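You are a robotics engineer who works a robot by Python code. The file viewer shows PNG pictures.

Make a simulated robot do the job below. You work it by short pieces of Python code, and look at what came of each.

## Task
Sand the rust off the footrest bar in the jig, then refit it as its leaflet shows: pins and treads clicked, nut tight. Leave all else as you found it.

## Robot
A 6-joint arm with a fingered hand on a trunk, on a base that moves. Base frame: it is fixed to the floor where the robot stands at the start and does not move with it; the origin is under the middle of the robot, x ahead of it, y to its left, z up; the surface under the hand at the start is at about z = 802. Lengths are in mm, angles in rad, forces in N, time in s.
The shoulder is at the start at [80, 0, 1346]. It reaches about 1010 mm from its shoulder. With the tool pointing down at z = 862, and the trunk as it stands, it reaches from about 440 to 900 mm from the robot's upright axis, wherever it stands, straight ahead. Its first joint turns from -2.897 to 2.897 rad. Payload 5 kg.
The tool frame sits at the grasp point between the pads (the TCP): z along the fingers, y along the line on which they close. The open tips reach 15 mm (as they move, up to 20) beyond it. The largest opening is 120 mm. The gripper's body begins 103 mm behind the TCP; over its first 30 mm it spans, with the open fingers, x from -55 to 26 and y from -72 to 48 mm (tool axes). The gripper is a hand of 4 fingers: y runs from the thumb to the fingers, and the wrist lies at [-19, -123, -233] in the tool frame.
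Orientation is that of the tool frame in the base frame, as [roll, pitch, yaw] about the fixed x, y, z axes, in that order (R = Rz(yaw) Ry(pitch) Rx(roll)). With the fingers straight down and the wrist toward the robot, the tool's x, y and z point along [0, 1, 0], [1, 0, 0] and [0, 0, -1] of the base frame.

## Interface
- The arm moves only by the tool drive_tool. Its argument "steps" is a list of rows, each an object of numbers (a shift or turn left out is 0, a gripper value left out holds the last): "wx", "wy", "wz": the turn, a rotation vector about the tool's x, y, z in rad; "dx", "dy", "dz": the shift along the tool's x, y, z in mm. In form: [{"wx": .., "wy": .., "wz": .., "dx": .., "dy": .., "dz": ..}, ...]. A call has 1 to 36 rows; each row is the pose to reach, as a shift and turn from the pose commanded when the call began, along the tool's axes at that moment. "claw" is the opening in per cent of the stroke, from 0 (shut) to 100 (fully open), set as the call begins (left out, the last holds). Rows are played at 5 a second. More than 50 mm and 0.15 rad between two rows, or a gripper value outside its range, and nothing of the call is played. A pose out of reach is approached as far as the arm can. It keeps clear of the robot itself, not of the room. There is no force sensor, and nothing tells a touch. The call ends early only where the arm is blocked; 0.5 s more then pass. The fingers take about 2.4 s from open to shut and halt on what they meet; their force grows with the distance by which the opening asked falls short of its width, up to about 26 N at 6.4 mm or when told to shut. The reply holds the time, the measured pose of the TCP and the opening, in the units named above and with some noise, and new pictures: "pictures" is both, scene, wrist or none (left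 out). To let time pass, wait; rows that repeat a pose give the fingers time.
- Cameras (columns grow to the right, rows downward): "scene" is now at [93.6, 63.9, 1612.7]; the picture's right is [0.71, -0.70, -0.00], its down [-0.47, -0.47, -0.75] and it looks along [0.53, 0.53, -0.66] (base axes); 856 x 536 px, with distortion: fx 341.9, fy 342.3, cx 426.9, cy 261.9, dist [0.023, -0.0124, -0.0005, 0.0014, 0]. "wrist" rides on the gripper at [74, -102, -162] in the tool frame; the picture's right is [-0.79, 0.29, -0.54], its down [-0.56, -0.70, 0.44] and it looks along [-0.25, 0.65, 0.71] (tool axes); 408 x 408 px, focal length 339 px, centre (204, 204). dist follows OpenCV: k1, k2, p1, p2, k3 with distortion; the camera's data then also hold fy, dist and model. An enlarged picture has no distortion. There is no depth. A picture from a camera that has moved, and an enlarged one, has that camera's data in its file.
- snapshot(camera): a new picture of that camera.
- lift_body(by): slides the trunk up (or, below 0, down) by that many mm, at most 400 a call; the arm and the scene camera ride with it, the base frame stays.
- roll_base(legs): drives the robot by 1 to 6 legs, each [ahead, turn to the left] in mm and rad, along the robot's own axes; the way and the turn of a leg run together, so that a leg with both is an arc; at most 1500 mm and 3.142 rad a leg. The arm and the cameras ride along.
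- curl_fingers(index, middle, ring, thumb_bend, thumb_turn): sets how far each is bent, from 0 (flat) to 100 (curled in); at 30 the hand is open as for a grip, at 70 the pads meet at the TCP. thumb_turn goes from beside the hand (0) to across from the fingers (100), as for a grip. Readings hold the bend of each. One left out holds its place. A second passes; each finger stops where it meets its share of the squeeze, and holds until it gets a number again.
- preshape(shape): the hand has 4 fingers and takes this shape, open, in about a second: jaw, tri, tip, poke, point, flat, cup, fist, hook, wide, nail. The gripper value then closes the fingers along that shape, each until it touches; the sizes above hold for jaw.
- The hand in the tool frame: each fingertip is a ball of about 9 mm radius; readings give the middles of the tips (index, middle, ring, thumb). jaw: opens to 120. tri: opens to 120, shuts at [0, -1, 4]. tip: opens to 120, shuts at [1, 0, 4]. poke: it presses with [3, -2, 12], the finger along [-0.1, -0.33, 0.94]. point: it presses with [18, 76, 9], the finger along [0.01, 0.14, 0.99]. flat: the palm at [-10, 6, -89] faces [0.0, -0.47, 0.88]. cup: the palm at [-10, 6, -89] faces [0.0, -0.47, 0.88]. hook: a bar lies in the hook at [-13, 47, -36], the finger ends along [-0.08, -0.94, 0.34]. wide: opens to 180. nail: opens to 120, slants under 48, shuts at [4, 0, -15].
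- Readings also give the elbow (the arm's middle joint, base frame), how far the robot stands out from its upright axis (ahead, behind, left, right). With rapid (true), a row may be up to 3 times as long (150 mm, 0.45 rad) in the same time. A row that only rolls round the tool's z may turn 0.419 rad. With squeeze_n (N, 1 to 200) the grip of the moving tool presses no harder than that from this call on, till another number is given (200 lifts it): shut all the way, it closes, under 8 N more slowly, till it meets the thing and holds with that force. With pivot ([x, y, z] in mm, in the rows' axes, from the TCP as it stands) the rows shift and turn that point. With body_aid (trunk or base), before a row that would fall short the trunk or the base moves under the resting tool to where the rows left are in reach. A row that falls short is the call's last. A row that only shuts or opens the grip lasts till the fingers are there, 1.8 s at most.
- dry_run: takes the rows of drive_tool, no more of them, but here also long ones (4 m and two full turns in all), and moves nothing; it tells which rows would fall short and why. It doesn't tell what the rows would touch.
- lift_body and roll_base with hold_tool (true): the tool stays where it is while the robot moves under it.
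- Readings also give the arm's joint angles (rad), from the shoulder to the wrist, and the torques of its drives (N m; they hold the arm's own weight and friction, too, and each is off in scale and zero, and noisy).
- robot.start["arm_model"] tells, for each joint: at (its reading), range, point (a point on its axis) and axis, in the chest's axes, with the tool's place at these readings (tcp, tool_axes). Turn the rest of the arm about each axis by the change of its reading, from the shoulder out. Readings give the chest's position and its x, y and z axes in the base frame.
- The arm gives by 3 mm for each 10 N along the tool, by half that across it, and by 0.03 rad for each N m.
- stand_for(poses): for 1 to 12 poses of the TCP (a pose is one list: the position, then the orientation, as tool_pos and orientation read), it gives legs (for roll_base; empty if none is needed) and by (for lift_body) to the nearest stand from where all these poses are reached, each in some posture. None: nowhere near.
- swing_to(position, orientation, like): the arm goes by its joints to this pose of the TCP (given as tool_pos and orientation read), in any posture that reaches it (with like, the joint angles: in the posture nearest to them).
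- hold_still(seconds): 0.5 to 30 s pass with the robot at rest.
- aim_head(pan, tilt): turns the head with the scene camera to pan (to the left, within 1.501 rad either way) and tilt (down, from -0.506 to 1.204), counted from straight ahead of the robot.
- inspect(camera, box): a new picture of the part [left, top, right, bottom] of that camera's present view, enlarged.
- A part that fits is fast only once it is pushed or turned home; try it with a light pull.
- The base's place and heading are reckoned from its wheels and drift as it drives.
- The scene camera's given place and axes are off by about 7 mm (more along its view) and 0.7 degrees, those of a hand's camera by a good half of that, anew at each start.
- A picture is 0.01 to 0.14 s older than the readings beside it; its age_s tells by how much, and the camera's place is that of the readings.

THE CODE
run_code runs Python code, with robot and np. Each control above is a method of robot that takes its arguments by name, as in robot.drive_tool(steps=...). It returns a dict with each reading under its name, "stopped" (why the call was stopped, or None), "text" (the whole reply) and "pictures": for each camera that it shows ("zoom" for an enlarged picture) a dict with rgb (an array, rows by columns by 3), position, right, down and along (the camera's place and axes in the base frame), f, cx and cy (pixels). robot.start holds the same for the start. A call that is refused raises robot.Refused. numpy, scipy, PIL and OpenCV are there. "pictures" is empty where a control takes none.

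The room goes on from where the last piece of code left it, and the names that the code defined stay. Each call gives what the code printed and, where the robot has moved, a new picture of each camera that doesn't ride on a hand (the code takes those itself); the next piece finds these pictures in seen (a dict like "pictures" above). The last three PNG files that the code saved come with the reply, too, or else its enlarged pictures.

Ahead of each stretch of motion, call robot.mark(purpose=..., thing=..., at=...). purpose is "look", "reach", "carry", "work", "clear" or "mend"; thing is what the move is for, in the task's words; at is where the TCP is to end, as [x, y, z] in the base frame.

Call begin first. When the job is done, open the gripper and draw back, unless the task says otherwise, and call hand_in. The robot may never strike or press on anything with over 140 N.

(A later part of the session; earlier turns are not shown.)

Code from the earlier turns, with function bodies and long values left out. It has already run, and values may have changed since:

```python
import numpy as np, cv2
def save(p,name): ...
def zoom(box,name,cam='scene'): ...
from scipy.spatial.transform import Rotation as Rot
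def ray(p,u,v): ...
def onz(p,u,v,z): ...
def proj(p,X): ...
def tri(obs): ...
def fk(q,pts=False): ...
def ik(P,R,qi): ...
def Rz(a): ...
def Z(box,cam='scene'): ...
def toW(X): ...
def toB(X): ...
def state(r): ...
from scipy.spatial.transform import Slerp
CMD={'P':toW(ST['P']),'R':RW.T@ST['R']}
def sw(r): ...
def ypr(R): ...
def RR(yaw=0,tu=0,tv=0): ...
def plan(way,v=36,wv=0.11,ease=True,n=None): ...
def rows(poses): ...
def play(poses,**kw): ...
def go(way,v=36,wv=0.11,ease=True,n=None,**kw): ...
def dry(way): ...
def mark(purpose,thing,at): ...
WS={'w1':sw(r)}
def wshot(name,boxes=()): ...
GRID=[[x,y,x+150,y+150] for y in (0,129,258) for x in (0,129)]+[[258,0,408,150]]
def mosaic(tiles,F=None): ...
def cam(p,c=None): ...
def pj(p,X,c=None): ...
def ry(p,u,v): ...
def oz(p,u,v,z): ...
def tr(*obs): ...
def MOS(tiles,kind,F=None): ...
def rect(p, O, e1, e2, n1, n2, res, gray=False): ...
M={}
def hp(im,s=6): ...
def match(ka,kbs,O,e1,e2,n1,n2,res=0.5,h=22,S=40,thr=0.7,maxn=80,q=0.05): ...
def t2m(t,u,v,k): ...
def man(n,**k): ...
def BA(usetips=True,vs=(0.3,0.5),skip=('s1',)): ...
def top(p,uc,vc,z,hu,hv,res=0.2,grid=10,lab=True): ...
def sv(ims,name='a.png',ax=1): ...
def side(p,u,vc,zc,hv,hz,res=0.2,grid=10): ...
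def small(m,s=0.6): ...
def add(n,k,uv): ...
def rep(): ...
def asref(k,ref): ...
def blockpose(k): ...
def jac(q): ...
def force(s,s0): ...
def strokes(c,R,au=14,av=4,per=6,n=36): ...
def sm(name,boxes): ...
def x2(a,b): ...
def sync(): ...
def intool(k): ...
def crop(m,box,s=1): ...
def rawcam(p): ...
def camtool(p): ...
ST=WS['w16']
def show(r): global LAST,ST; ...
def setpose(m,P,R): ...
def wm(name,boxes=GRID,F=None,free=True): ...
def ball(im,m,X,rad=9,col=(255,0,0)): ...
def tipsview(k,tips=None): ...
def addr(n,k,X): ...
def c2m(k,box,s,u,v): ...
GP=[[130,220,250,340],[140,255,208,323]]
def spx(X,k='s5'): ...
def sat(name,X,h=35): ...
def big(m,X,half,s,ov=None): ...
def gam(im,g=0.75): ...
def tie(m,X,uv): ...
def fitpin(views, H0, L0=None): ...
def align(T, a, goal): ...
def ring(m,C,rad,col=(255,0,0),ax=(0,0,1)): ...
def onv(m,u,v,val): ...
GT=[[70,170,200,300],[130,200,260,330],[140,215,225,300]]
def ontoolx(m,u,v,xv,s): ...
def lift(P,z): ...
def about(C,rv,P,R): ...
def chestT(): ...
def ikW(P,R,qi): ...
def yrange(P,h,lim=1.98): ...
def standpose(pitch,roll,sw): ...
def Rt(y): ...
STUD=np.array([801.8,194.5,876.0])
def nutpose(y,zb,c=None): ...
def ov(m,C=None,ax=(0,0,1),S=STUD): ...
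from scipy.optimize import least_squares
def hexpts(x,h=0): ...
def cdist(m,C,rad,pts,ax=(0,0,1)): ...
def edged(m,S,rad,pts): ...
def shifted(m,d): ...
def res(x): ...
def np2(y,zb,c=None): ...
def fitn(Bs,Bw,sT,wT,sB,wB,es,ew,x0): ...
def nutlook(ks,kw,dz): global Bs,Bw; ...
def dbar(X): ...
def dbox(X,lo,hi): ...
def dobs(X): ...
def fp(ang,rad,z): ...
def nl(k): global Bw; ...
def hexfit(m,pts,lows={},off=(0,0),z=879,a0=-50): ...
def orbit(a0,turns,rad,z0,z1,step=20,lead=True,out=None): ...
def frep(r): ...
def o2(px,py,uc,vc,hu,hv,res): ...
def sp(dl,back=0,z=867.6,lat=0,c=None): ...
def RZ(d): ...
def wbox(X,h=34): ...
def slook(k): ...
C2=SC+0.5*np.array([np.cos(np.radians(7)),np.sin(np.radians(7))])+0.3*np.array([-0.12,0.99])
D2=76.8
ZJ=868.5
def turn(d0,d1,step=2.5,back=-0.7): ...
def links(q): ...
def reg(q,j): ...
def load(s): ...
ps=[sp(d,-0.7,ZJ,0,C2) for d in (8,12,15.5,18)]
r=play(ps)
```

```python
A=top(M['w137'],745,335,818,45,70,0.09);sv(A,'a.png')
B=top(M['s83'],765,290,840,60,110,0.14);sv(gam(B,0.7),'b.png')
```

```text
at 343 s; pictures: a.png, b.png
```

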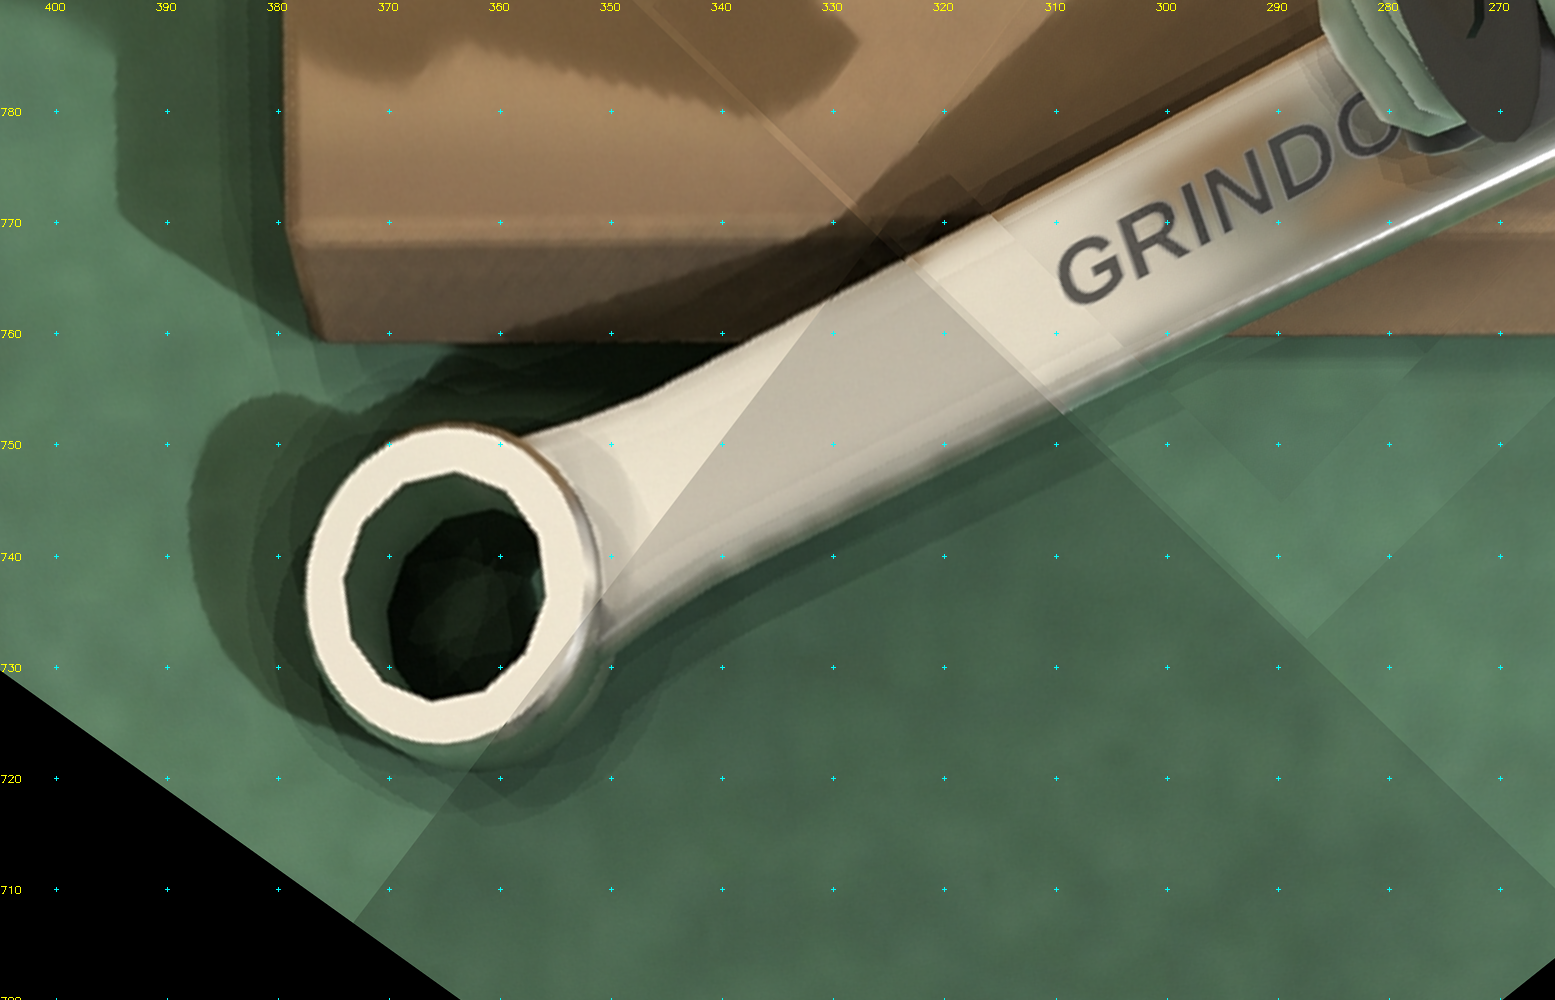

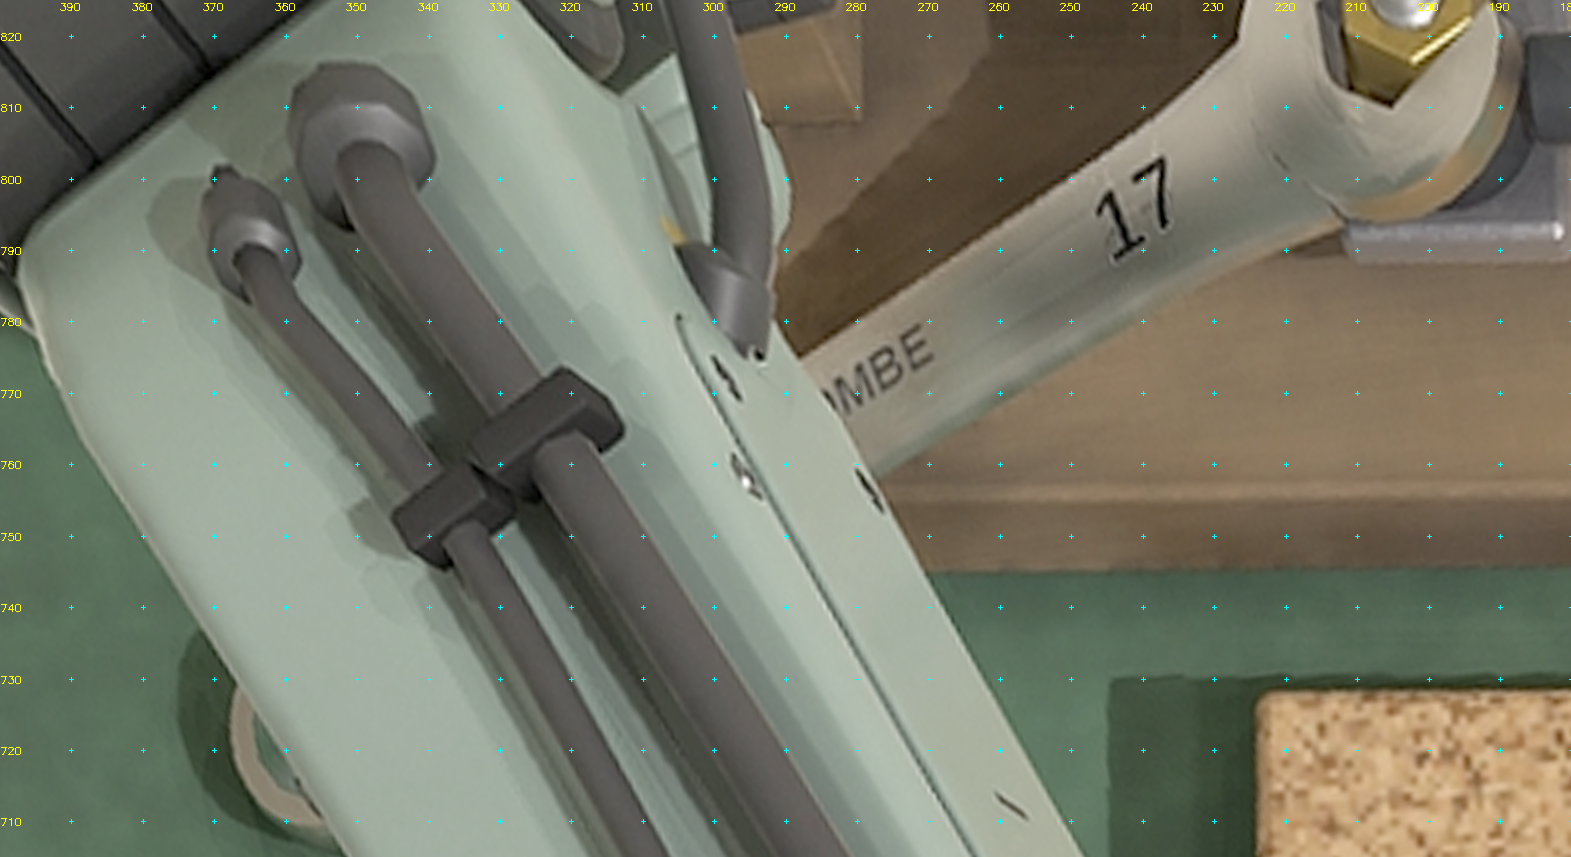

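```python
def op(px,py,uc,vc,z,hu,hv,res): return np.array([uc+hu-py*res, vc+hv-px*res,z])
cw=cam(M['w137'])[0];cs=cam(M['s82'])[0];s=WS['w137']
def tw(px,py):
    p=op(px,py,2.7,-107,-10.3,22,22,.063);return s['P']+s['R']@np.array([p[1],p[0],-p[2]])
obs=[]
oa=lambda x,y:op(x,y,745,335,818,45,70,.09)
for mp,px in [((647.4,81.8,822),(445,587)),((657.1,81.8,822),(404,486)),((637.7,81.8,822),(485,690)),((647.4,91.6,822),(350,637)),((647.4,72,822),(538,536)),((647.2,23.2,820),(1059,289))]:
    obs.append((np.array(mp,float),cw,oa(*px),1))
jp=[(656.1,-96,820.5),(639.8,-101.3,820.5),(644.7,-119,820.5),(661.2,-113,820.5)]
for mp,px in zip(jp,[(80,294),(158,556),(497,442),(415,165)]): obs.append((np.array(mp,float),cw,tw(*px),1))
for mp,px in zip(jp,[(425,343),(525,483),(652,341),(553,196)]): obs.append((np.array(mp,float),cs,op(*px,800,205,871.9,35,45,.1)-[1.0,2.0,0],1))
obs.append((np.array([647.3,-27.3,820]),cs,op(928,338,765,290,840,60,110,.14)-[1,2,0],1))
O0=np.array([647.5,0,816.7])
def resS(x):
    R=Rot.from_rotvec(x[3:]).as_matrix();r=[]
    for mp,c,p,w in obs:
        X=x[:3]+R@(mp-O0);d=(p-c)/np.linalg.norm(p-c);r+=list(w*np.cross(X-c,d))
    return np.array(r)
o=least_squares(resS,np.r_[765,290,835,-0.3,0,0.35],loss='soft_l1');xs=o.x;RSP=Rot.from_rotvec(xs[3:]).as_matrix()
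print(xs[:3],'rms',np.sqrt((o.fun**2).mean()),np.linalg.norm(o.fun.reshape(-1,3),axis=1).round(1));print(RSP)
print('ZXY',Rot.from_matrix(RSP).as_euler('ZXY',degrees=True))
for vv_ in (95,82,50,30,15,3.5,-10,-20,-50,-103.5): print(vv_,xs[:3]+RSP@np.array([0,vv_,0]))
```

```text
[764.93 289.98 835.54] rms 0.35374160143526734 [0.1 0.4 0.2 0.2 0.4 1.  0.5 0.3 0.2 0.8 0.7 0.3 0.4 1.5 0.4]
[[ 0.92 -0.32 -0.22]
 [ 0.37  0.9   0.23]
 [ 0.13 -0.29  0.95]]
ZXY [ 19.46 -16.72  -7.57]
95 [734.62 375.76 808.21]
82 [738.77 364.02 811.95]
50 [748.98 335.13 821.15]
30 [755.36 317.07 826.91]
15 [760.15 303.52 831.23]
3.5 [763.82 293.14 834.53]
-10 [768.13 280.95 838.42]
-20 [771.32 271.92 841.3 ]
-50 [780.89 244.83 849.93]
-103.5 [797.96 196.52 865.32]
at 343 s; pictures: none, as the robot has not moved
```

```python
RG=RSP@RR(0,0,0)
HM=xs[:3]+RSP@np.array([0,0.,0])
G=HM+np.array([0.8,1.2,0])-RG@np.array([0,-0.6,3.0])
way=[(G-RG[:,2]*20,RG),(G-RG[:,2]*2.5,RG)]
print(G,dry(way)[:30])
mark('mend','spanner',G)
r=go(way,v=10,wv=0.06,claw=26);FREE=dict(ST);print(r['fingertips'],load(ST)[1])
wm('w138',GRID+GT+GP)
sv([top(intool('w138'),0,30,-0.2+(-2.5),35,70,0.09)],'a.png')
```

```text
[765.63 292.07 838.47] every row is in reach
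fingerti
t 344.9 stop None P [763.53 292.49 839.43] err [-1.55 -0.15 -1.41] ang [-16.6   -7.09  21.74] w 29.8
[[12.1, 24.7, 4.4], [-10.9, 24.4, 4.2], [-33.2, -8.2, -65.0], [0.4, -24.9, 4.0]] [-3.68 -0.84 -5.33]
at 345 s; pictures: scene, a.png
```

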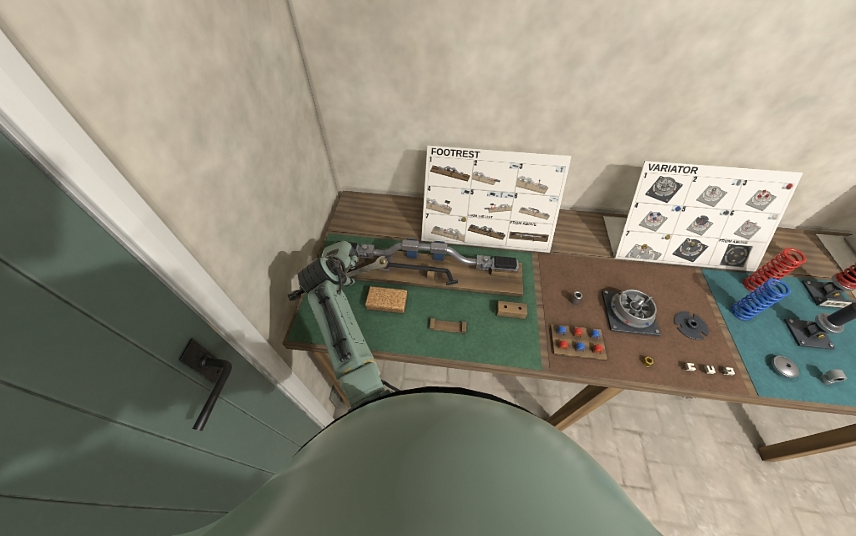

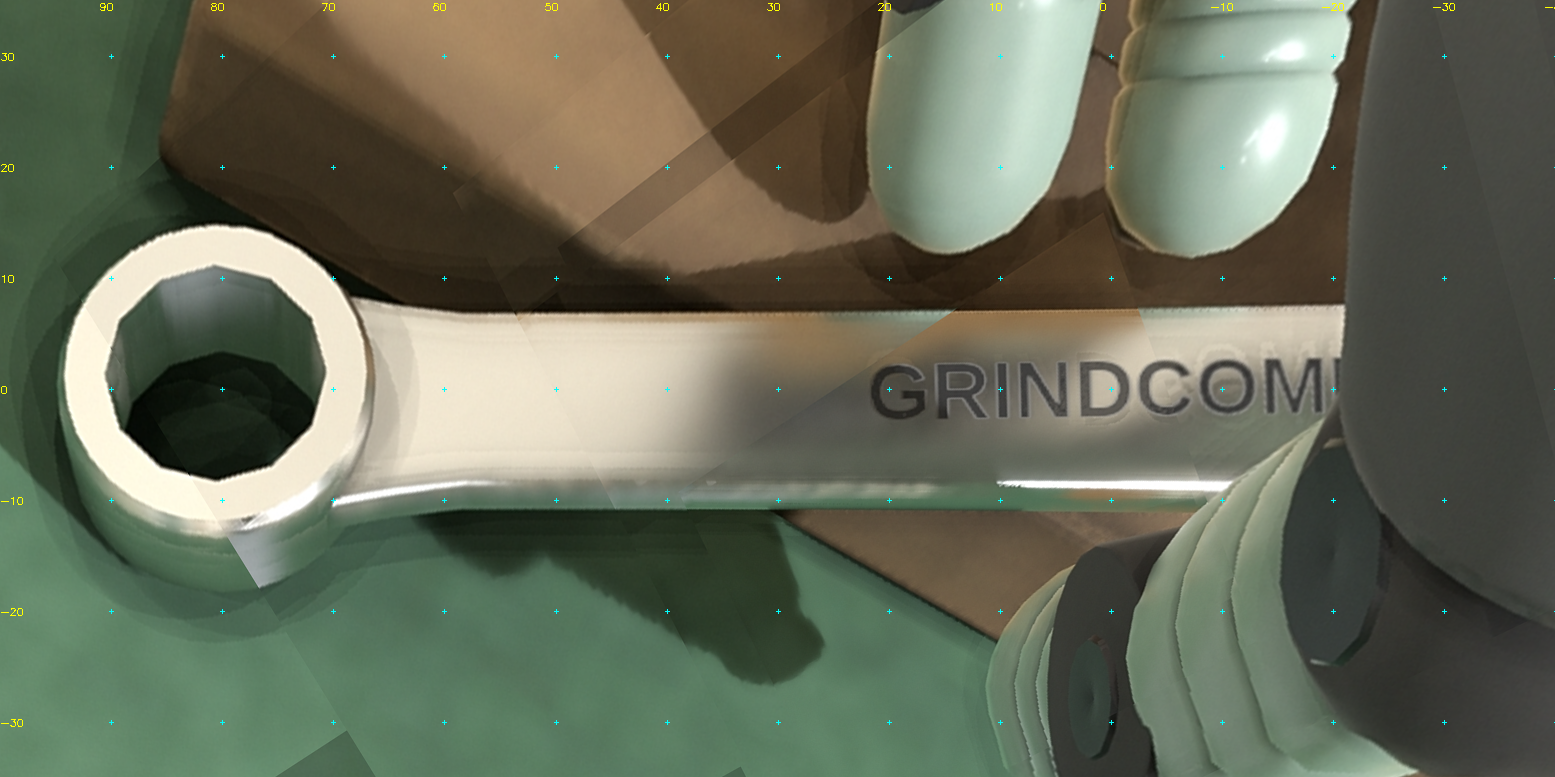

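```python
s8=WS['w138'];c8=cam(M['w138'])[0]
def tw8(px,py):
    p=op(px,py,0,30,-2.7,35,70,.09);return s8['P']+s8['R']@np.array([p[1],p[0],-p[2]])
for mp,px in [((647.4,81.8,822),(216,373)),((657.1,81.8,822),(216,265)),((637.7,81.8,822),(217,480)),((647.4,91.6,822),(106,373)),((647.4,72,822),(327,374)),((647.2,23.2,820),(870,392))]:
    obs.append((np.array(mp,float),c8,tw8(*px),1))
o=least_squares(resS,xs,loss='soft_l1');x2=o.x;R2=Rot.from_rotvec(x2[3:]).as_matrix()
print(x2[:3],np.linalg.norm(o.fun.reshape(-1,3),axis=1).round(1),Rot.from_matrix(R2).as_euler('ZXY',degrees=True))
print('handle mid in tool',s8['R'].T@(x2[:3]-s8['P']),'WS-CMD in tool',RG.T@(s8['P']-CMD['P']))
print('ring in tool',s8['R'].T@(x2[:3]+R2@np.array([0,82,0])-s8['P']))
sm('s84',[[325,235,467,324]]);sv(cv2.resize(gam(M['s84']['rgb'],0.7),None,fx=1.6,fy=1.6),'b.png')
```

```text
[764.62 289.96 836.35] [0.2 0.5 0.2 0.2 0.2 1.2 0.5 0.3 0.2 0.9 0.6 0.5 0.6 1.3 0.6 0.2 0.1 0.5 0.3 0.2 0.4] [ 19.65 -16.22  -6.93]
handle mid in tool [-1.3  -1.29  4.35] WS-CMD in tool [ 0.31 -0.67  0.41]
ring in tool [80.7  -1.26  4.  ]
at 345 s; pictures: b.png
```

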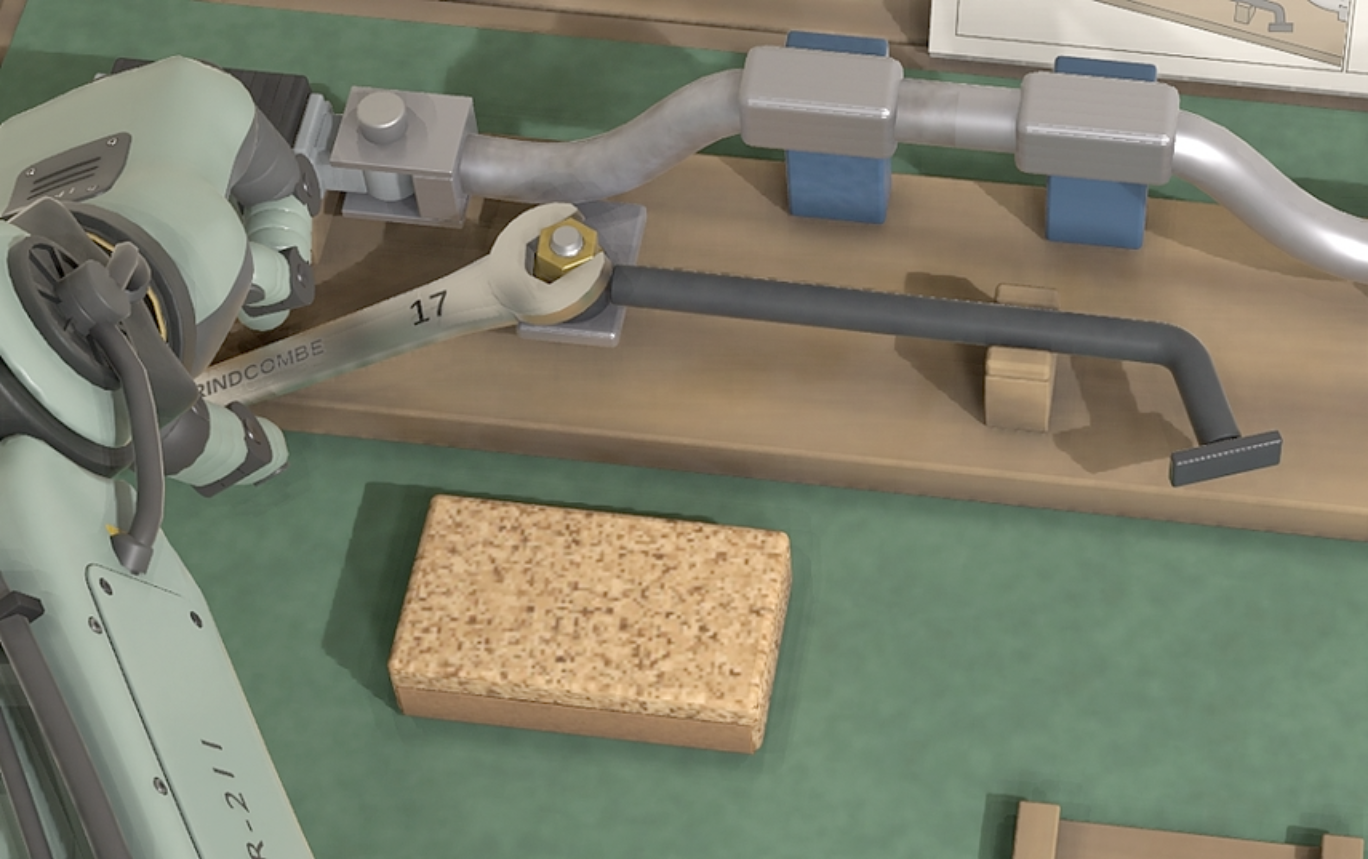

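```python
G=CMD['P']+RG[:,2]*2.2-RG[:,1]*0.5
mark('mend','spanner',G)
r=play([(G,RG)]);r=play([(G,RG)]*3,claw=6);print(r['fingertips'],r['bend'],load(ST)[1])
wm('w139',GT+GP+[wbox(STUD-[3,0,8]),[20,200,150,330]])
sv([top(intool('w139'),0,30,0.3,35,70,0.09)],'a.png')
sat('s85',STUD);sv([top(M['s85'],800,205,871.9,35,45,0.1),top(intool('w139'),1.5,-105,0.7,22,22,0.063)],'b.png')
```

```text
t 345.4 stop None P [763.94 290.61 838.67] err [-1.16 -1.34 -0.02] ang [-16.65  -7.27  21.79] w 29.8
t 347.1 stop None P [764.88 291.24 838.54] err [-0.22 -0.72 -0.15] ang [-16.56  -7.2   21.72] w 12.6
[[12.3, 14.4, 4.1], [-10.8, 15.1, 4.2], [-32.9, -6.7, -75.0], [0.0, -15.9, 3.7]] [66.0, 67.0, 100.0, 65.0, 100.0] [-3.22 -0.25 -4.93]
at 347 s; pictures: scene, a.png, b.png
```

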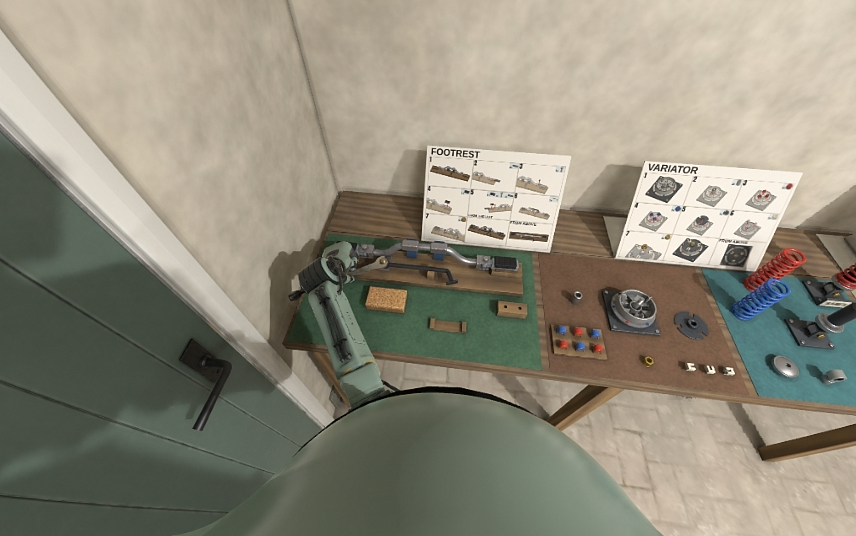

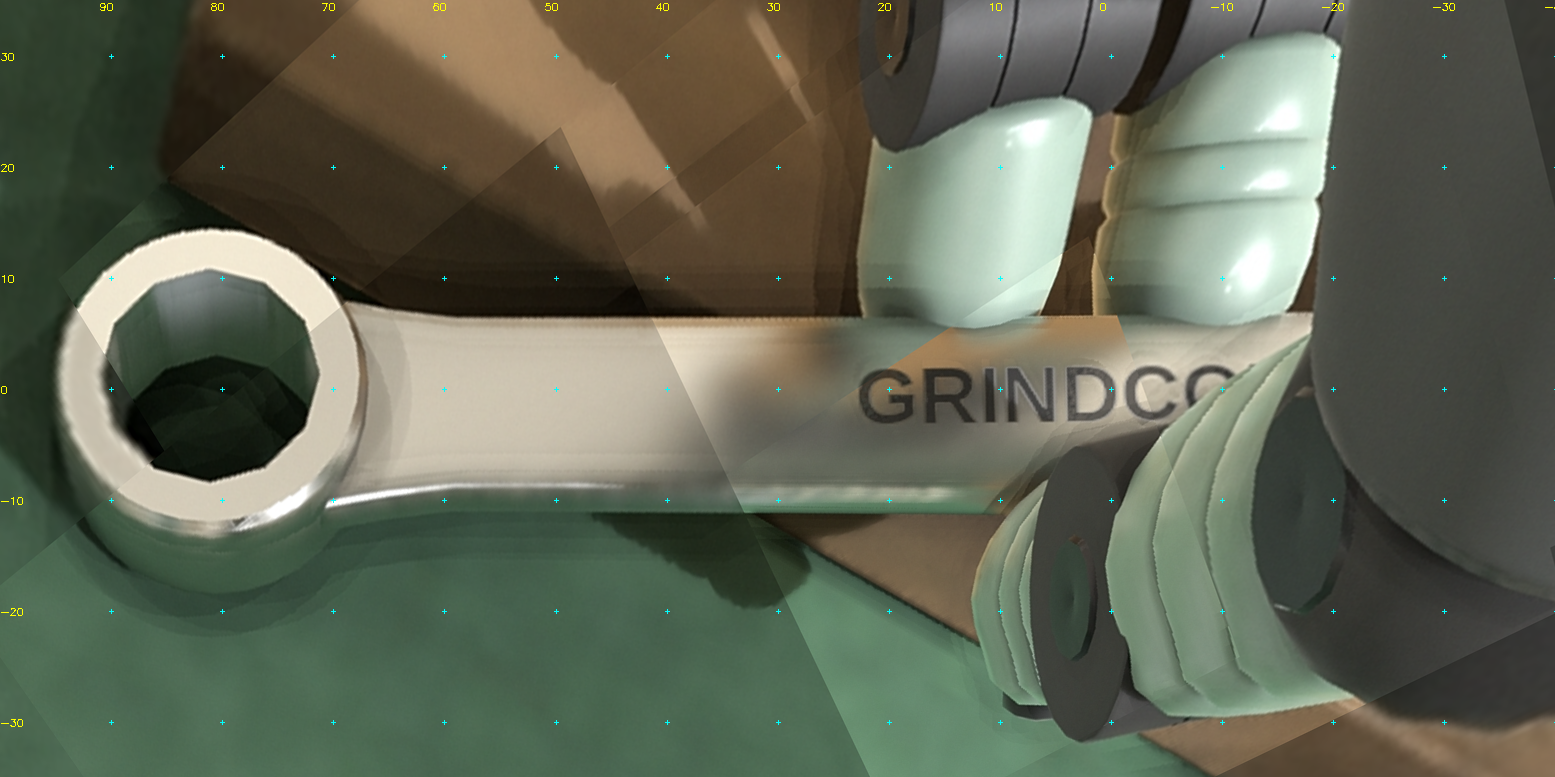

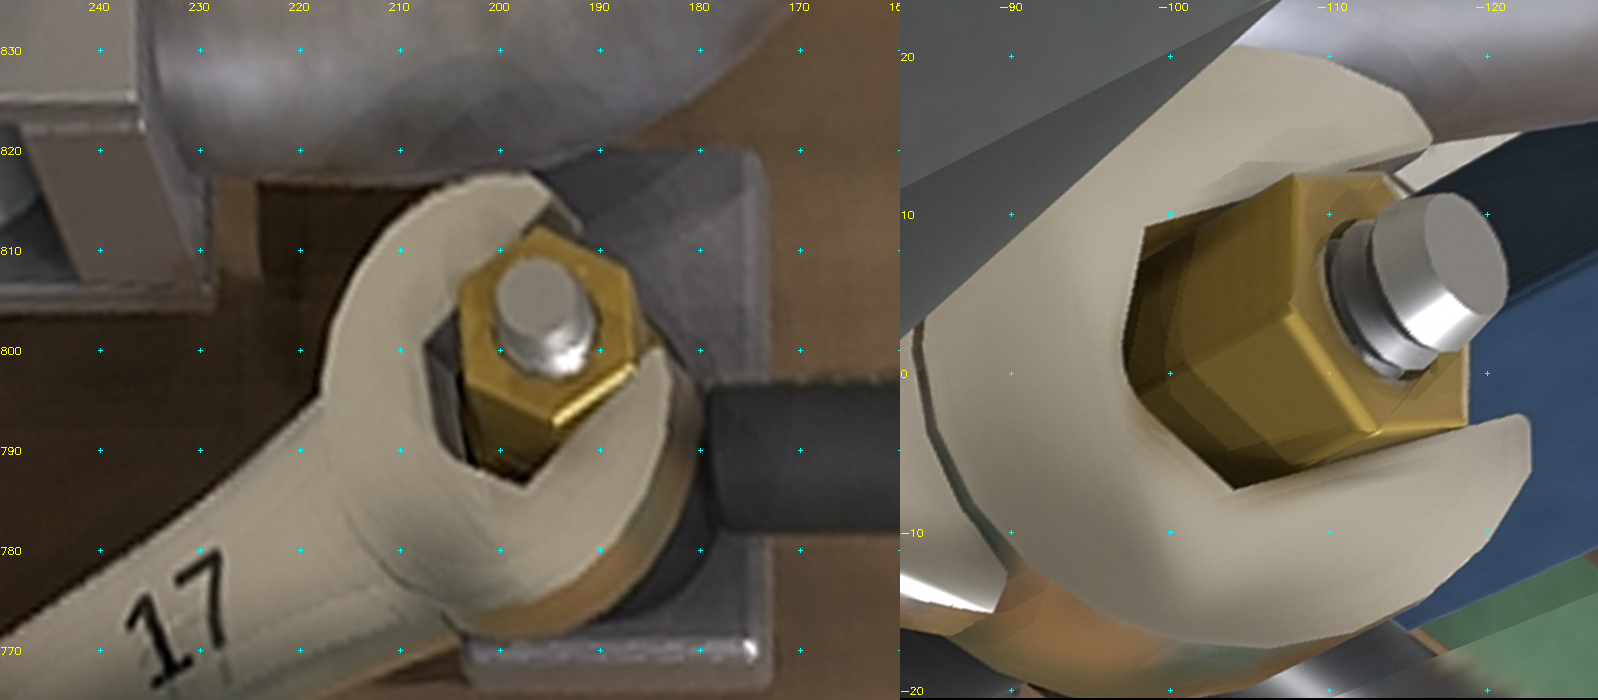

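```python
JT=np.array([-104.2,1.25,1.5]);RL=Rot.from_euler('x',-0.8,degrees=True).as_matrix()@RR(0,0,0)
J0=CMD['P']+RG@JT;print(J0)
E=sp(18.8,10,870,0,C2);JE=E[0]+E[1]@JT;print(JE)
sl=Slerp([0,1],Rot.from_matrix([RG,E[1]]));ps=[]
for t in (0.08,0.25,0.48,0.72,0.9,1.0):
    R=sl(t).as_matrix();ps.append((J0+(JE-J0)*t-R@JT,R))
mark('mend','spanner',E[0])
ps+=[sp(18.8,17,870.3,0,C2),sp(19.8,23,870.8,0,C2),sp(22.5,27,871.5,0,C2)]
ps+=[sp(d,28,872,0,C2) for d in (28,35,42,49,56,63,69,74,77)]+[sp(78.8,26,872,0,C2),sp(78.8,24,872,0,C2)]
print(dry(ps)[:25])
r=play(ps);FREE=dict(ST);print(r['fingertips'])
wm('w140',GRID+GP+[wbox(STUD-[15,0,8],60),wbox(STUD-[0,0,8]),wbox(STUD-[25,0,8])])
sv([top(M['w140'],788,193,871.7,32,27,0.07),top(intool('w140'),1.25,-104,-1.0,22,22,0.06)],'a.png')
sv([top(intool('w140'),0,30,0.3,35,70,0.09)],'b.png')
```

```text
[799.84 197.98 867.4 ]
[795.87 201.45 870.  ]
every row is in reach
fin
t 351.6 stop None P [674.08 210.11 871.7 ] err [-0.97 -0.39 -0.35] ang [-0.65 -0.08 78.55] w 12.3
[[12.5, 14.8, 3.8], [-10.6, 15.1, 3.9], [-33.2, -5.2, -78.1], [0.0, -15.9, 3.7]]
at 352 s; pictures: scene, a.png, b.png
```

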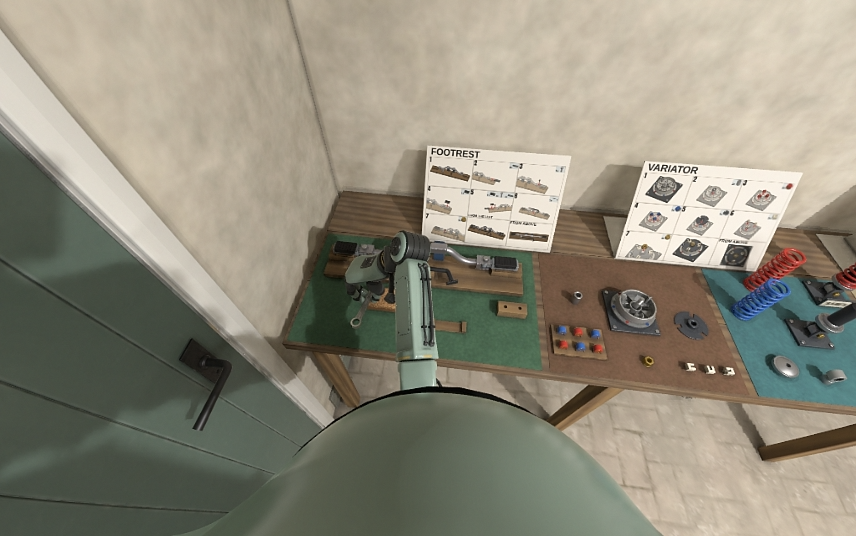

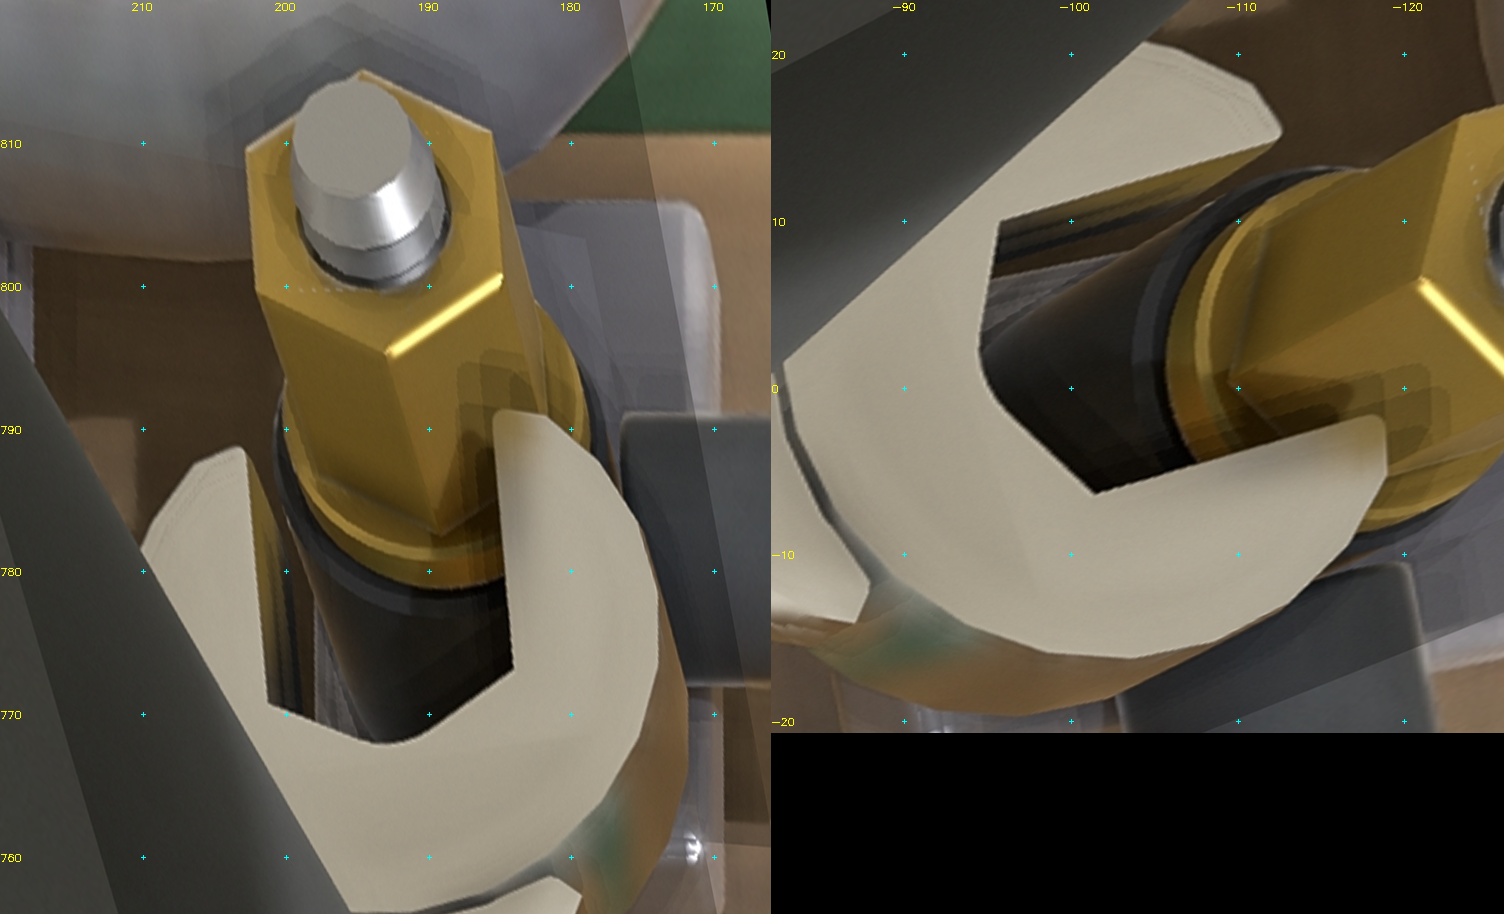

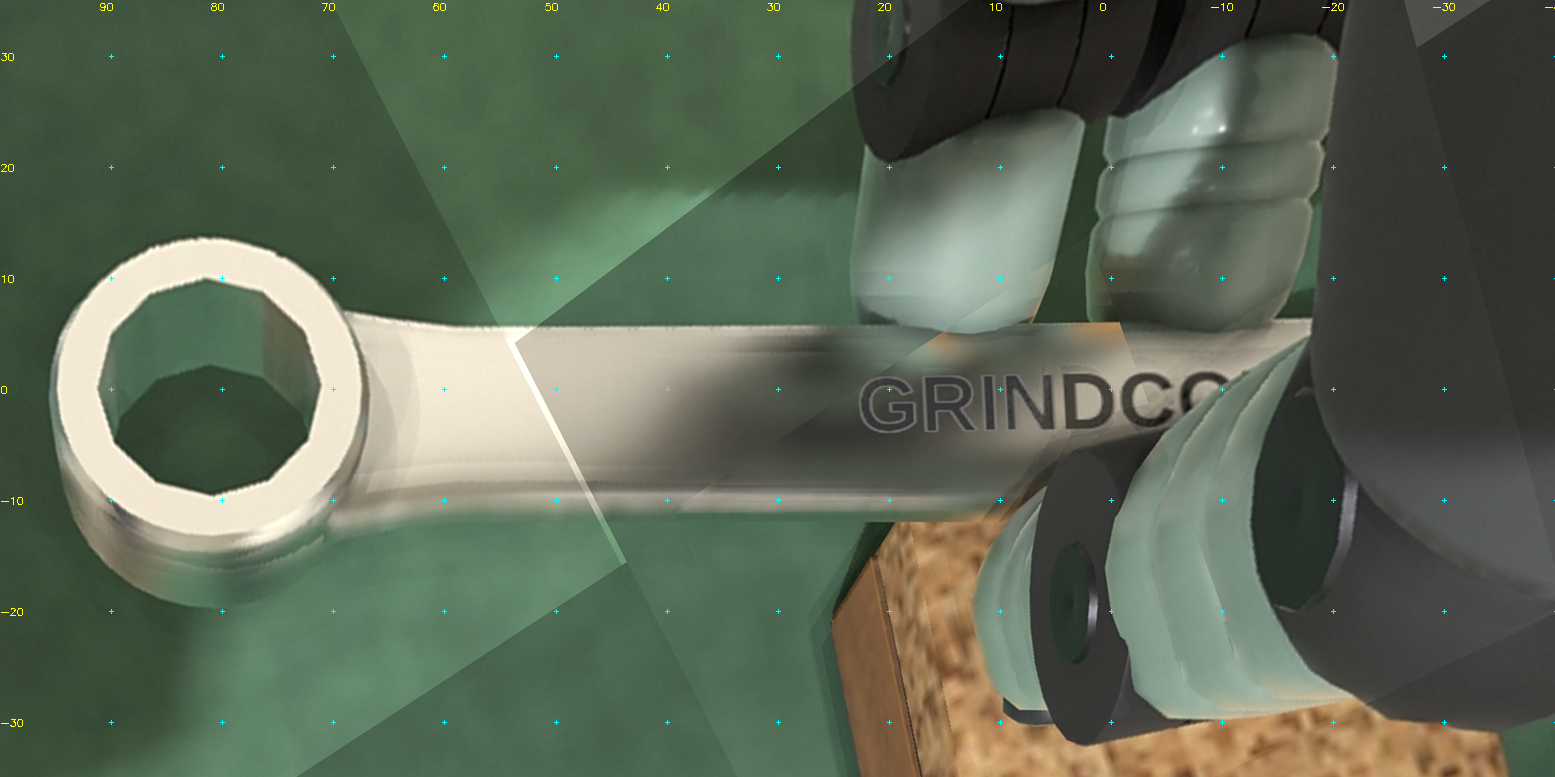

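```python
JT=np.array([-104.2,3.5,5.35]);RL=Rot.from_euler('x',-1.6,degrees=True).as_matrix()@RR(0,0,0)
D3=78.8
way=[sp(D3,20,869.3,-0.1,C2),sp(D3,14,869.3,-0.1,C2)]
mark('carry','spanner',way[-1][0])
r=go(way,v=4,wv=0.03);print(r['fingertips'],load(ST)[1])
slook('w141')
```

```text
t 352.9 stop None P [684.2  208.04 871.74] err [-0.29 -0.87 -0.  ] ang [-1.42  0.07 78.96] w 13.1
[[12.5, 14.8, 3.8], [-11.4, 15.1, 4.1], [-33.2, -5.2, -78.1], [0.0, -15.9, 3.7]] [-0.2   0.01  0.45]
at 353 s; pictures: scene, a.png
```

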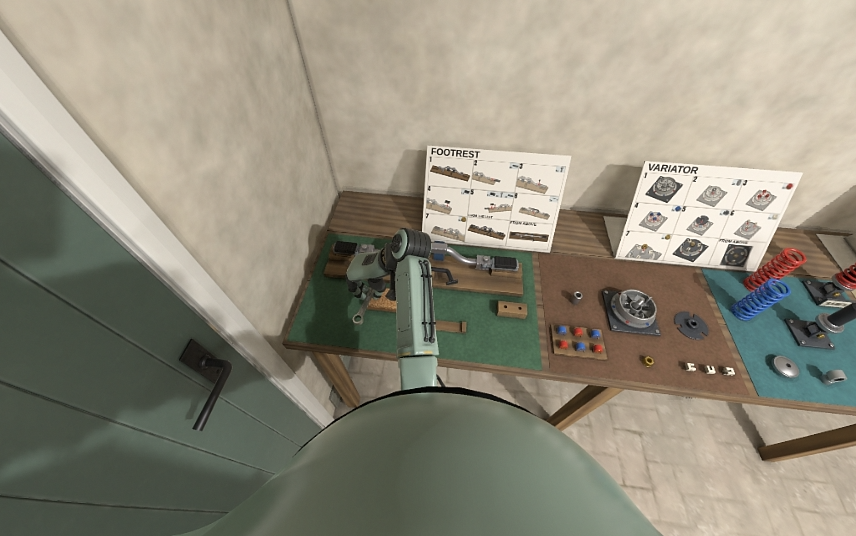

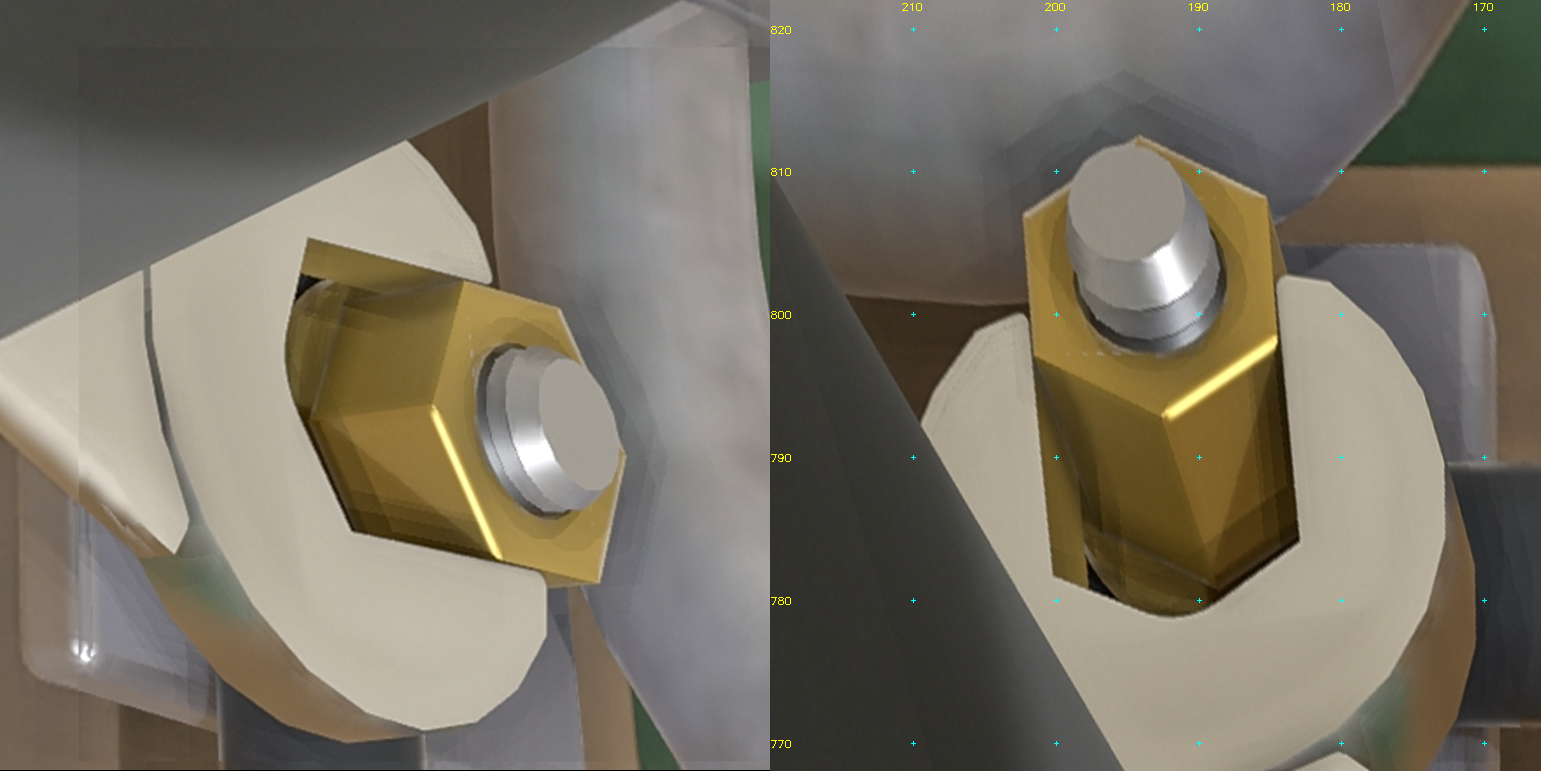

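```python
ZJ=868.6
way=[sp(D3,7,868.9,0,C2),sp(D3,-0.7,ZJ,0,C2)]
mark('carry','spanner',way[-1][0])
r=go(way,v=5);print(r['fingertips'],load(ST)[1])
wm('w142',[wbox(STUD-[3,0,8])]);A0=top(M['w142'],800,193,871.7,22,22,0.06)
def pp(d,lag,roll,back=-0.7):
    P,R=sp(d,back,ZJ,0,C2);P=P+R[:,1]*lag
    Hc=P+R@np.array([0,-0.5-0.3*lag,3.3]);D=Rot.from_rotvec(R[:,0]*np.radians(roll)).as_matrix()
    return Hc+D@(P-Hc),D@R
CUR=[D3,0,0]
def pull(d,lag,roll,n=4,purpose='work'):
    global CUR
    a=np.array(CUR,float);b=np.array([d,lag,roll],float);ps=[pp(*(a+(b-a)*t)) for t in np.arange(1,n+1)/n];CUR=list(b)
    mark(purpose,'nut',ps[-1][0]);r=play(ps)
    print(r['fingertips'][0],r['fingertips'][1],r['fingertips'][3],'err tool',ST['R'].T@(ST['P']-CMD['P']),'F',load(ST)[1]);return r
sv(A0,'a.png')
```

```text
t 354.4 stop None P [697.13 209.12 871.53] err [-2.03 -0.91  0.49] ang [-1.37 -0.02 79.04] w 12.9
[[11.0, 14.3, 4.2], [-11.4, 15.1, 4.1], [-33.2, -5.2, -78.1], [0.0, -15.9, 3.7]] [-3.76 -1.15 -0.6 ]
at 354 s; pictures: scene, a.png
```

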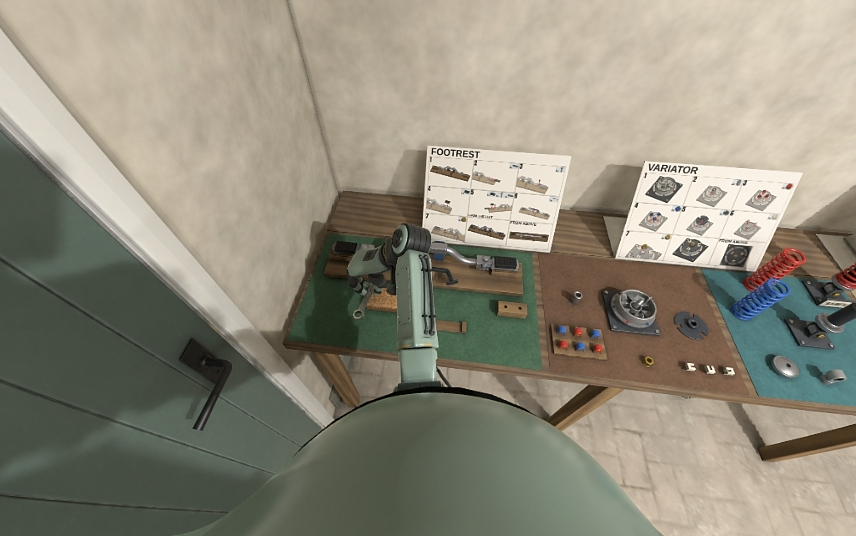

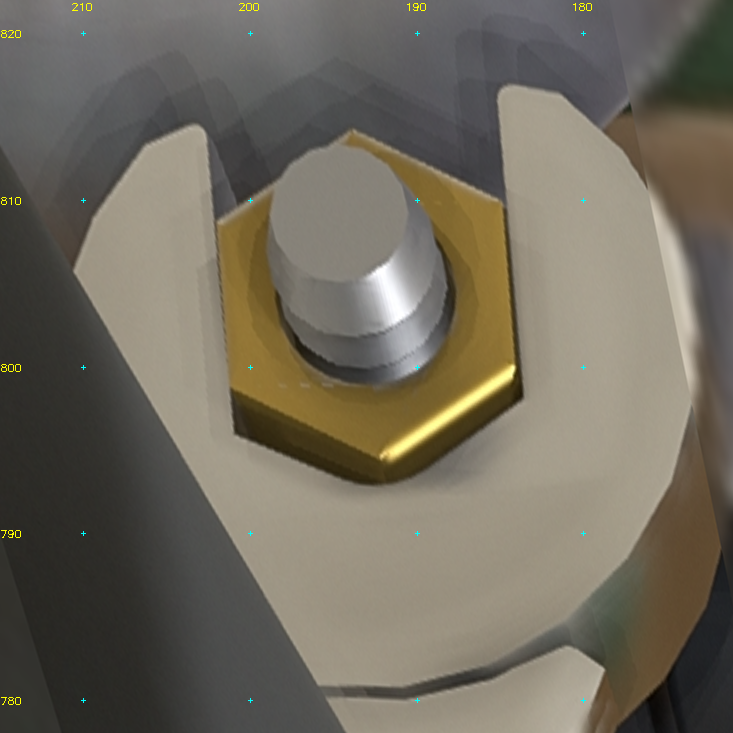

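```python
r=pull(D3-3.5,15,4,n=6)
def plook(k):
    wm(k,[wbox(STUD-[3,0,8])]+GP+[[60,180,190,310]])
    sv([top(M[k],800,193,871.7,22,22,0.07),top(intool(k),-4,15,0.3,22,35,0.07)],'a.png')
plook('w143')
```

```text
t 356.1 stop None P [701.17 222.26 870.02] err [-3.08 -8.7  -0.66] ang [-1.31  4.65 75.05] w 12.5
[11.4, 9.4, 2.7] [-11.4, 10.9, 2.3] [0.6, -20.5, 3.5] err tool [ 0.76 -9.12  1.39] F [-6.15 17.73  1.29]
at 356 s; pictures: scene, a.png
```

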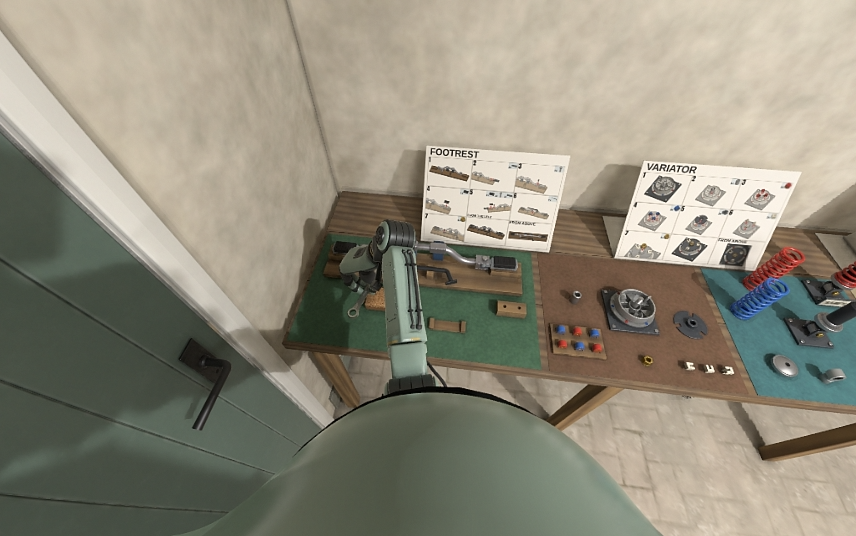

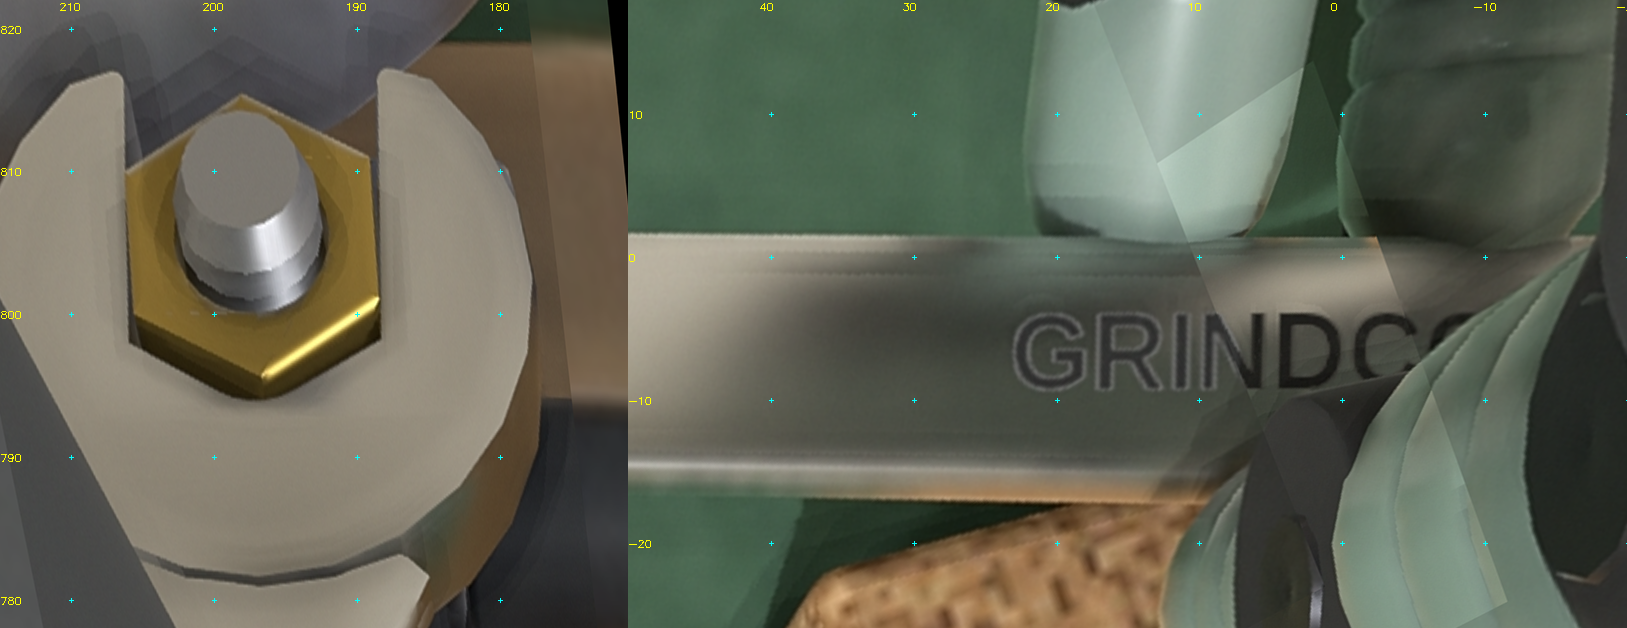

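```python
r=pull(D3-7,24,7,n=6)
plook('w144')
```

```text
t 357.8 stop None P [705.49 234.47 869.91] err [ -4.11 -11.02  -0.17] ang [-1.39  7.67 71.63] w 11.4
[9.8, 6.0, 0.5] [-12.7, 5.8, 1.4] [1.3, -28.9, 4.7] err tool [  0.47 -11.63   1.73] F [-2.63 26.76  1.32]
at 358 s; pictures: scene, a.png
```

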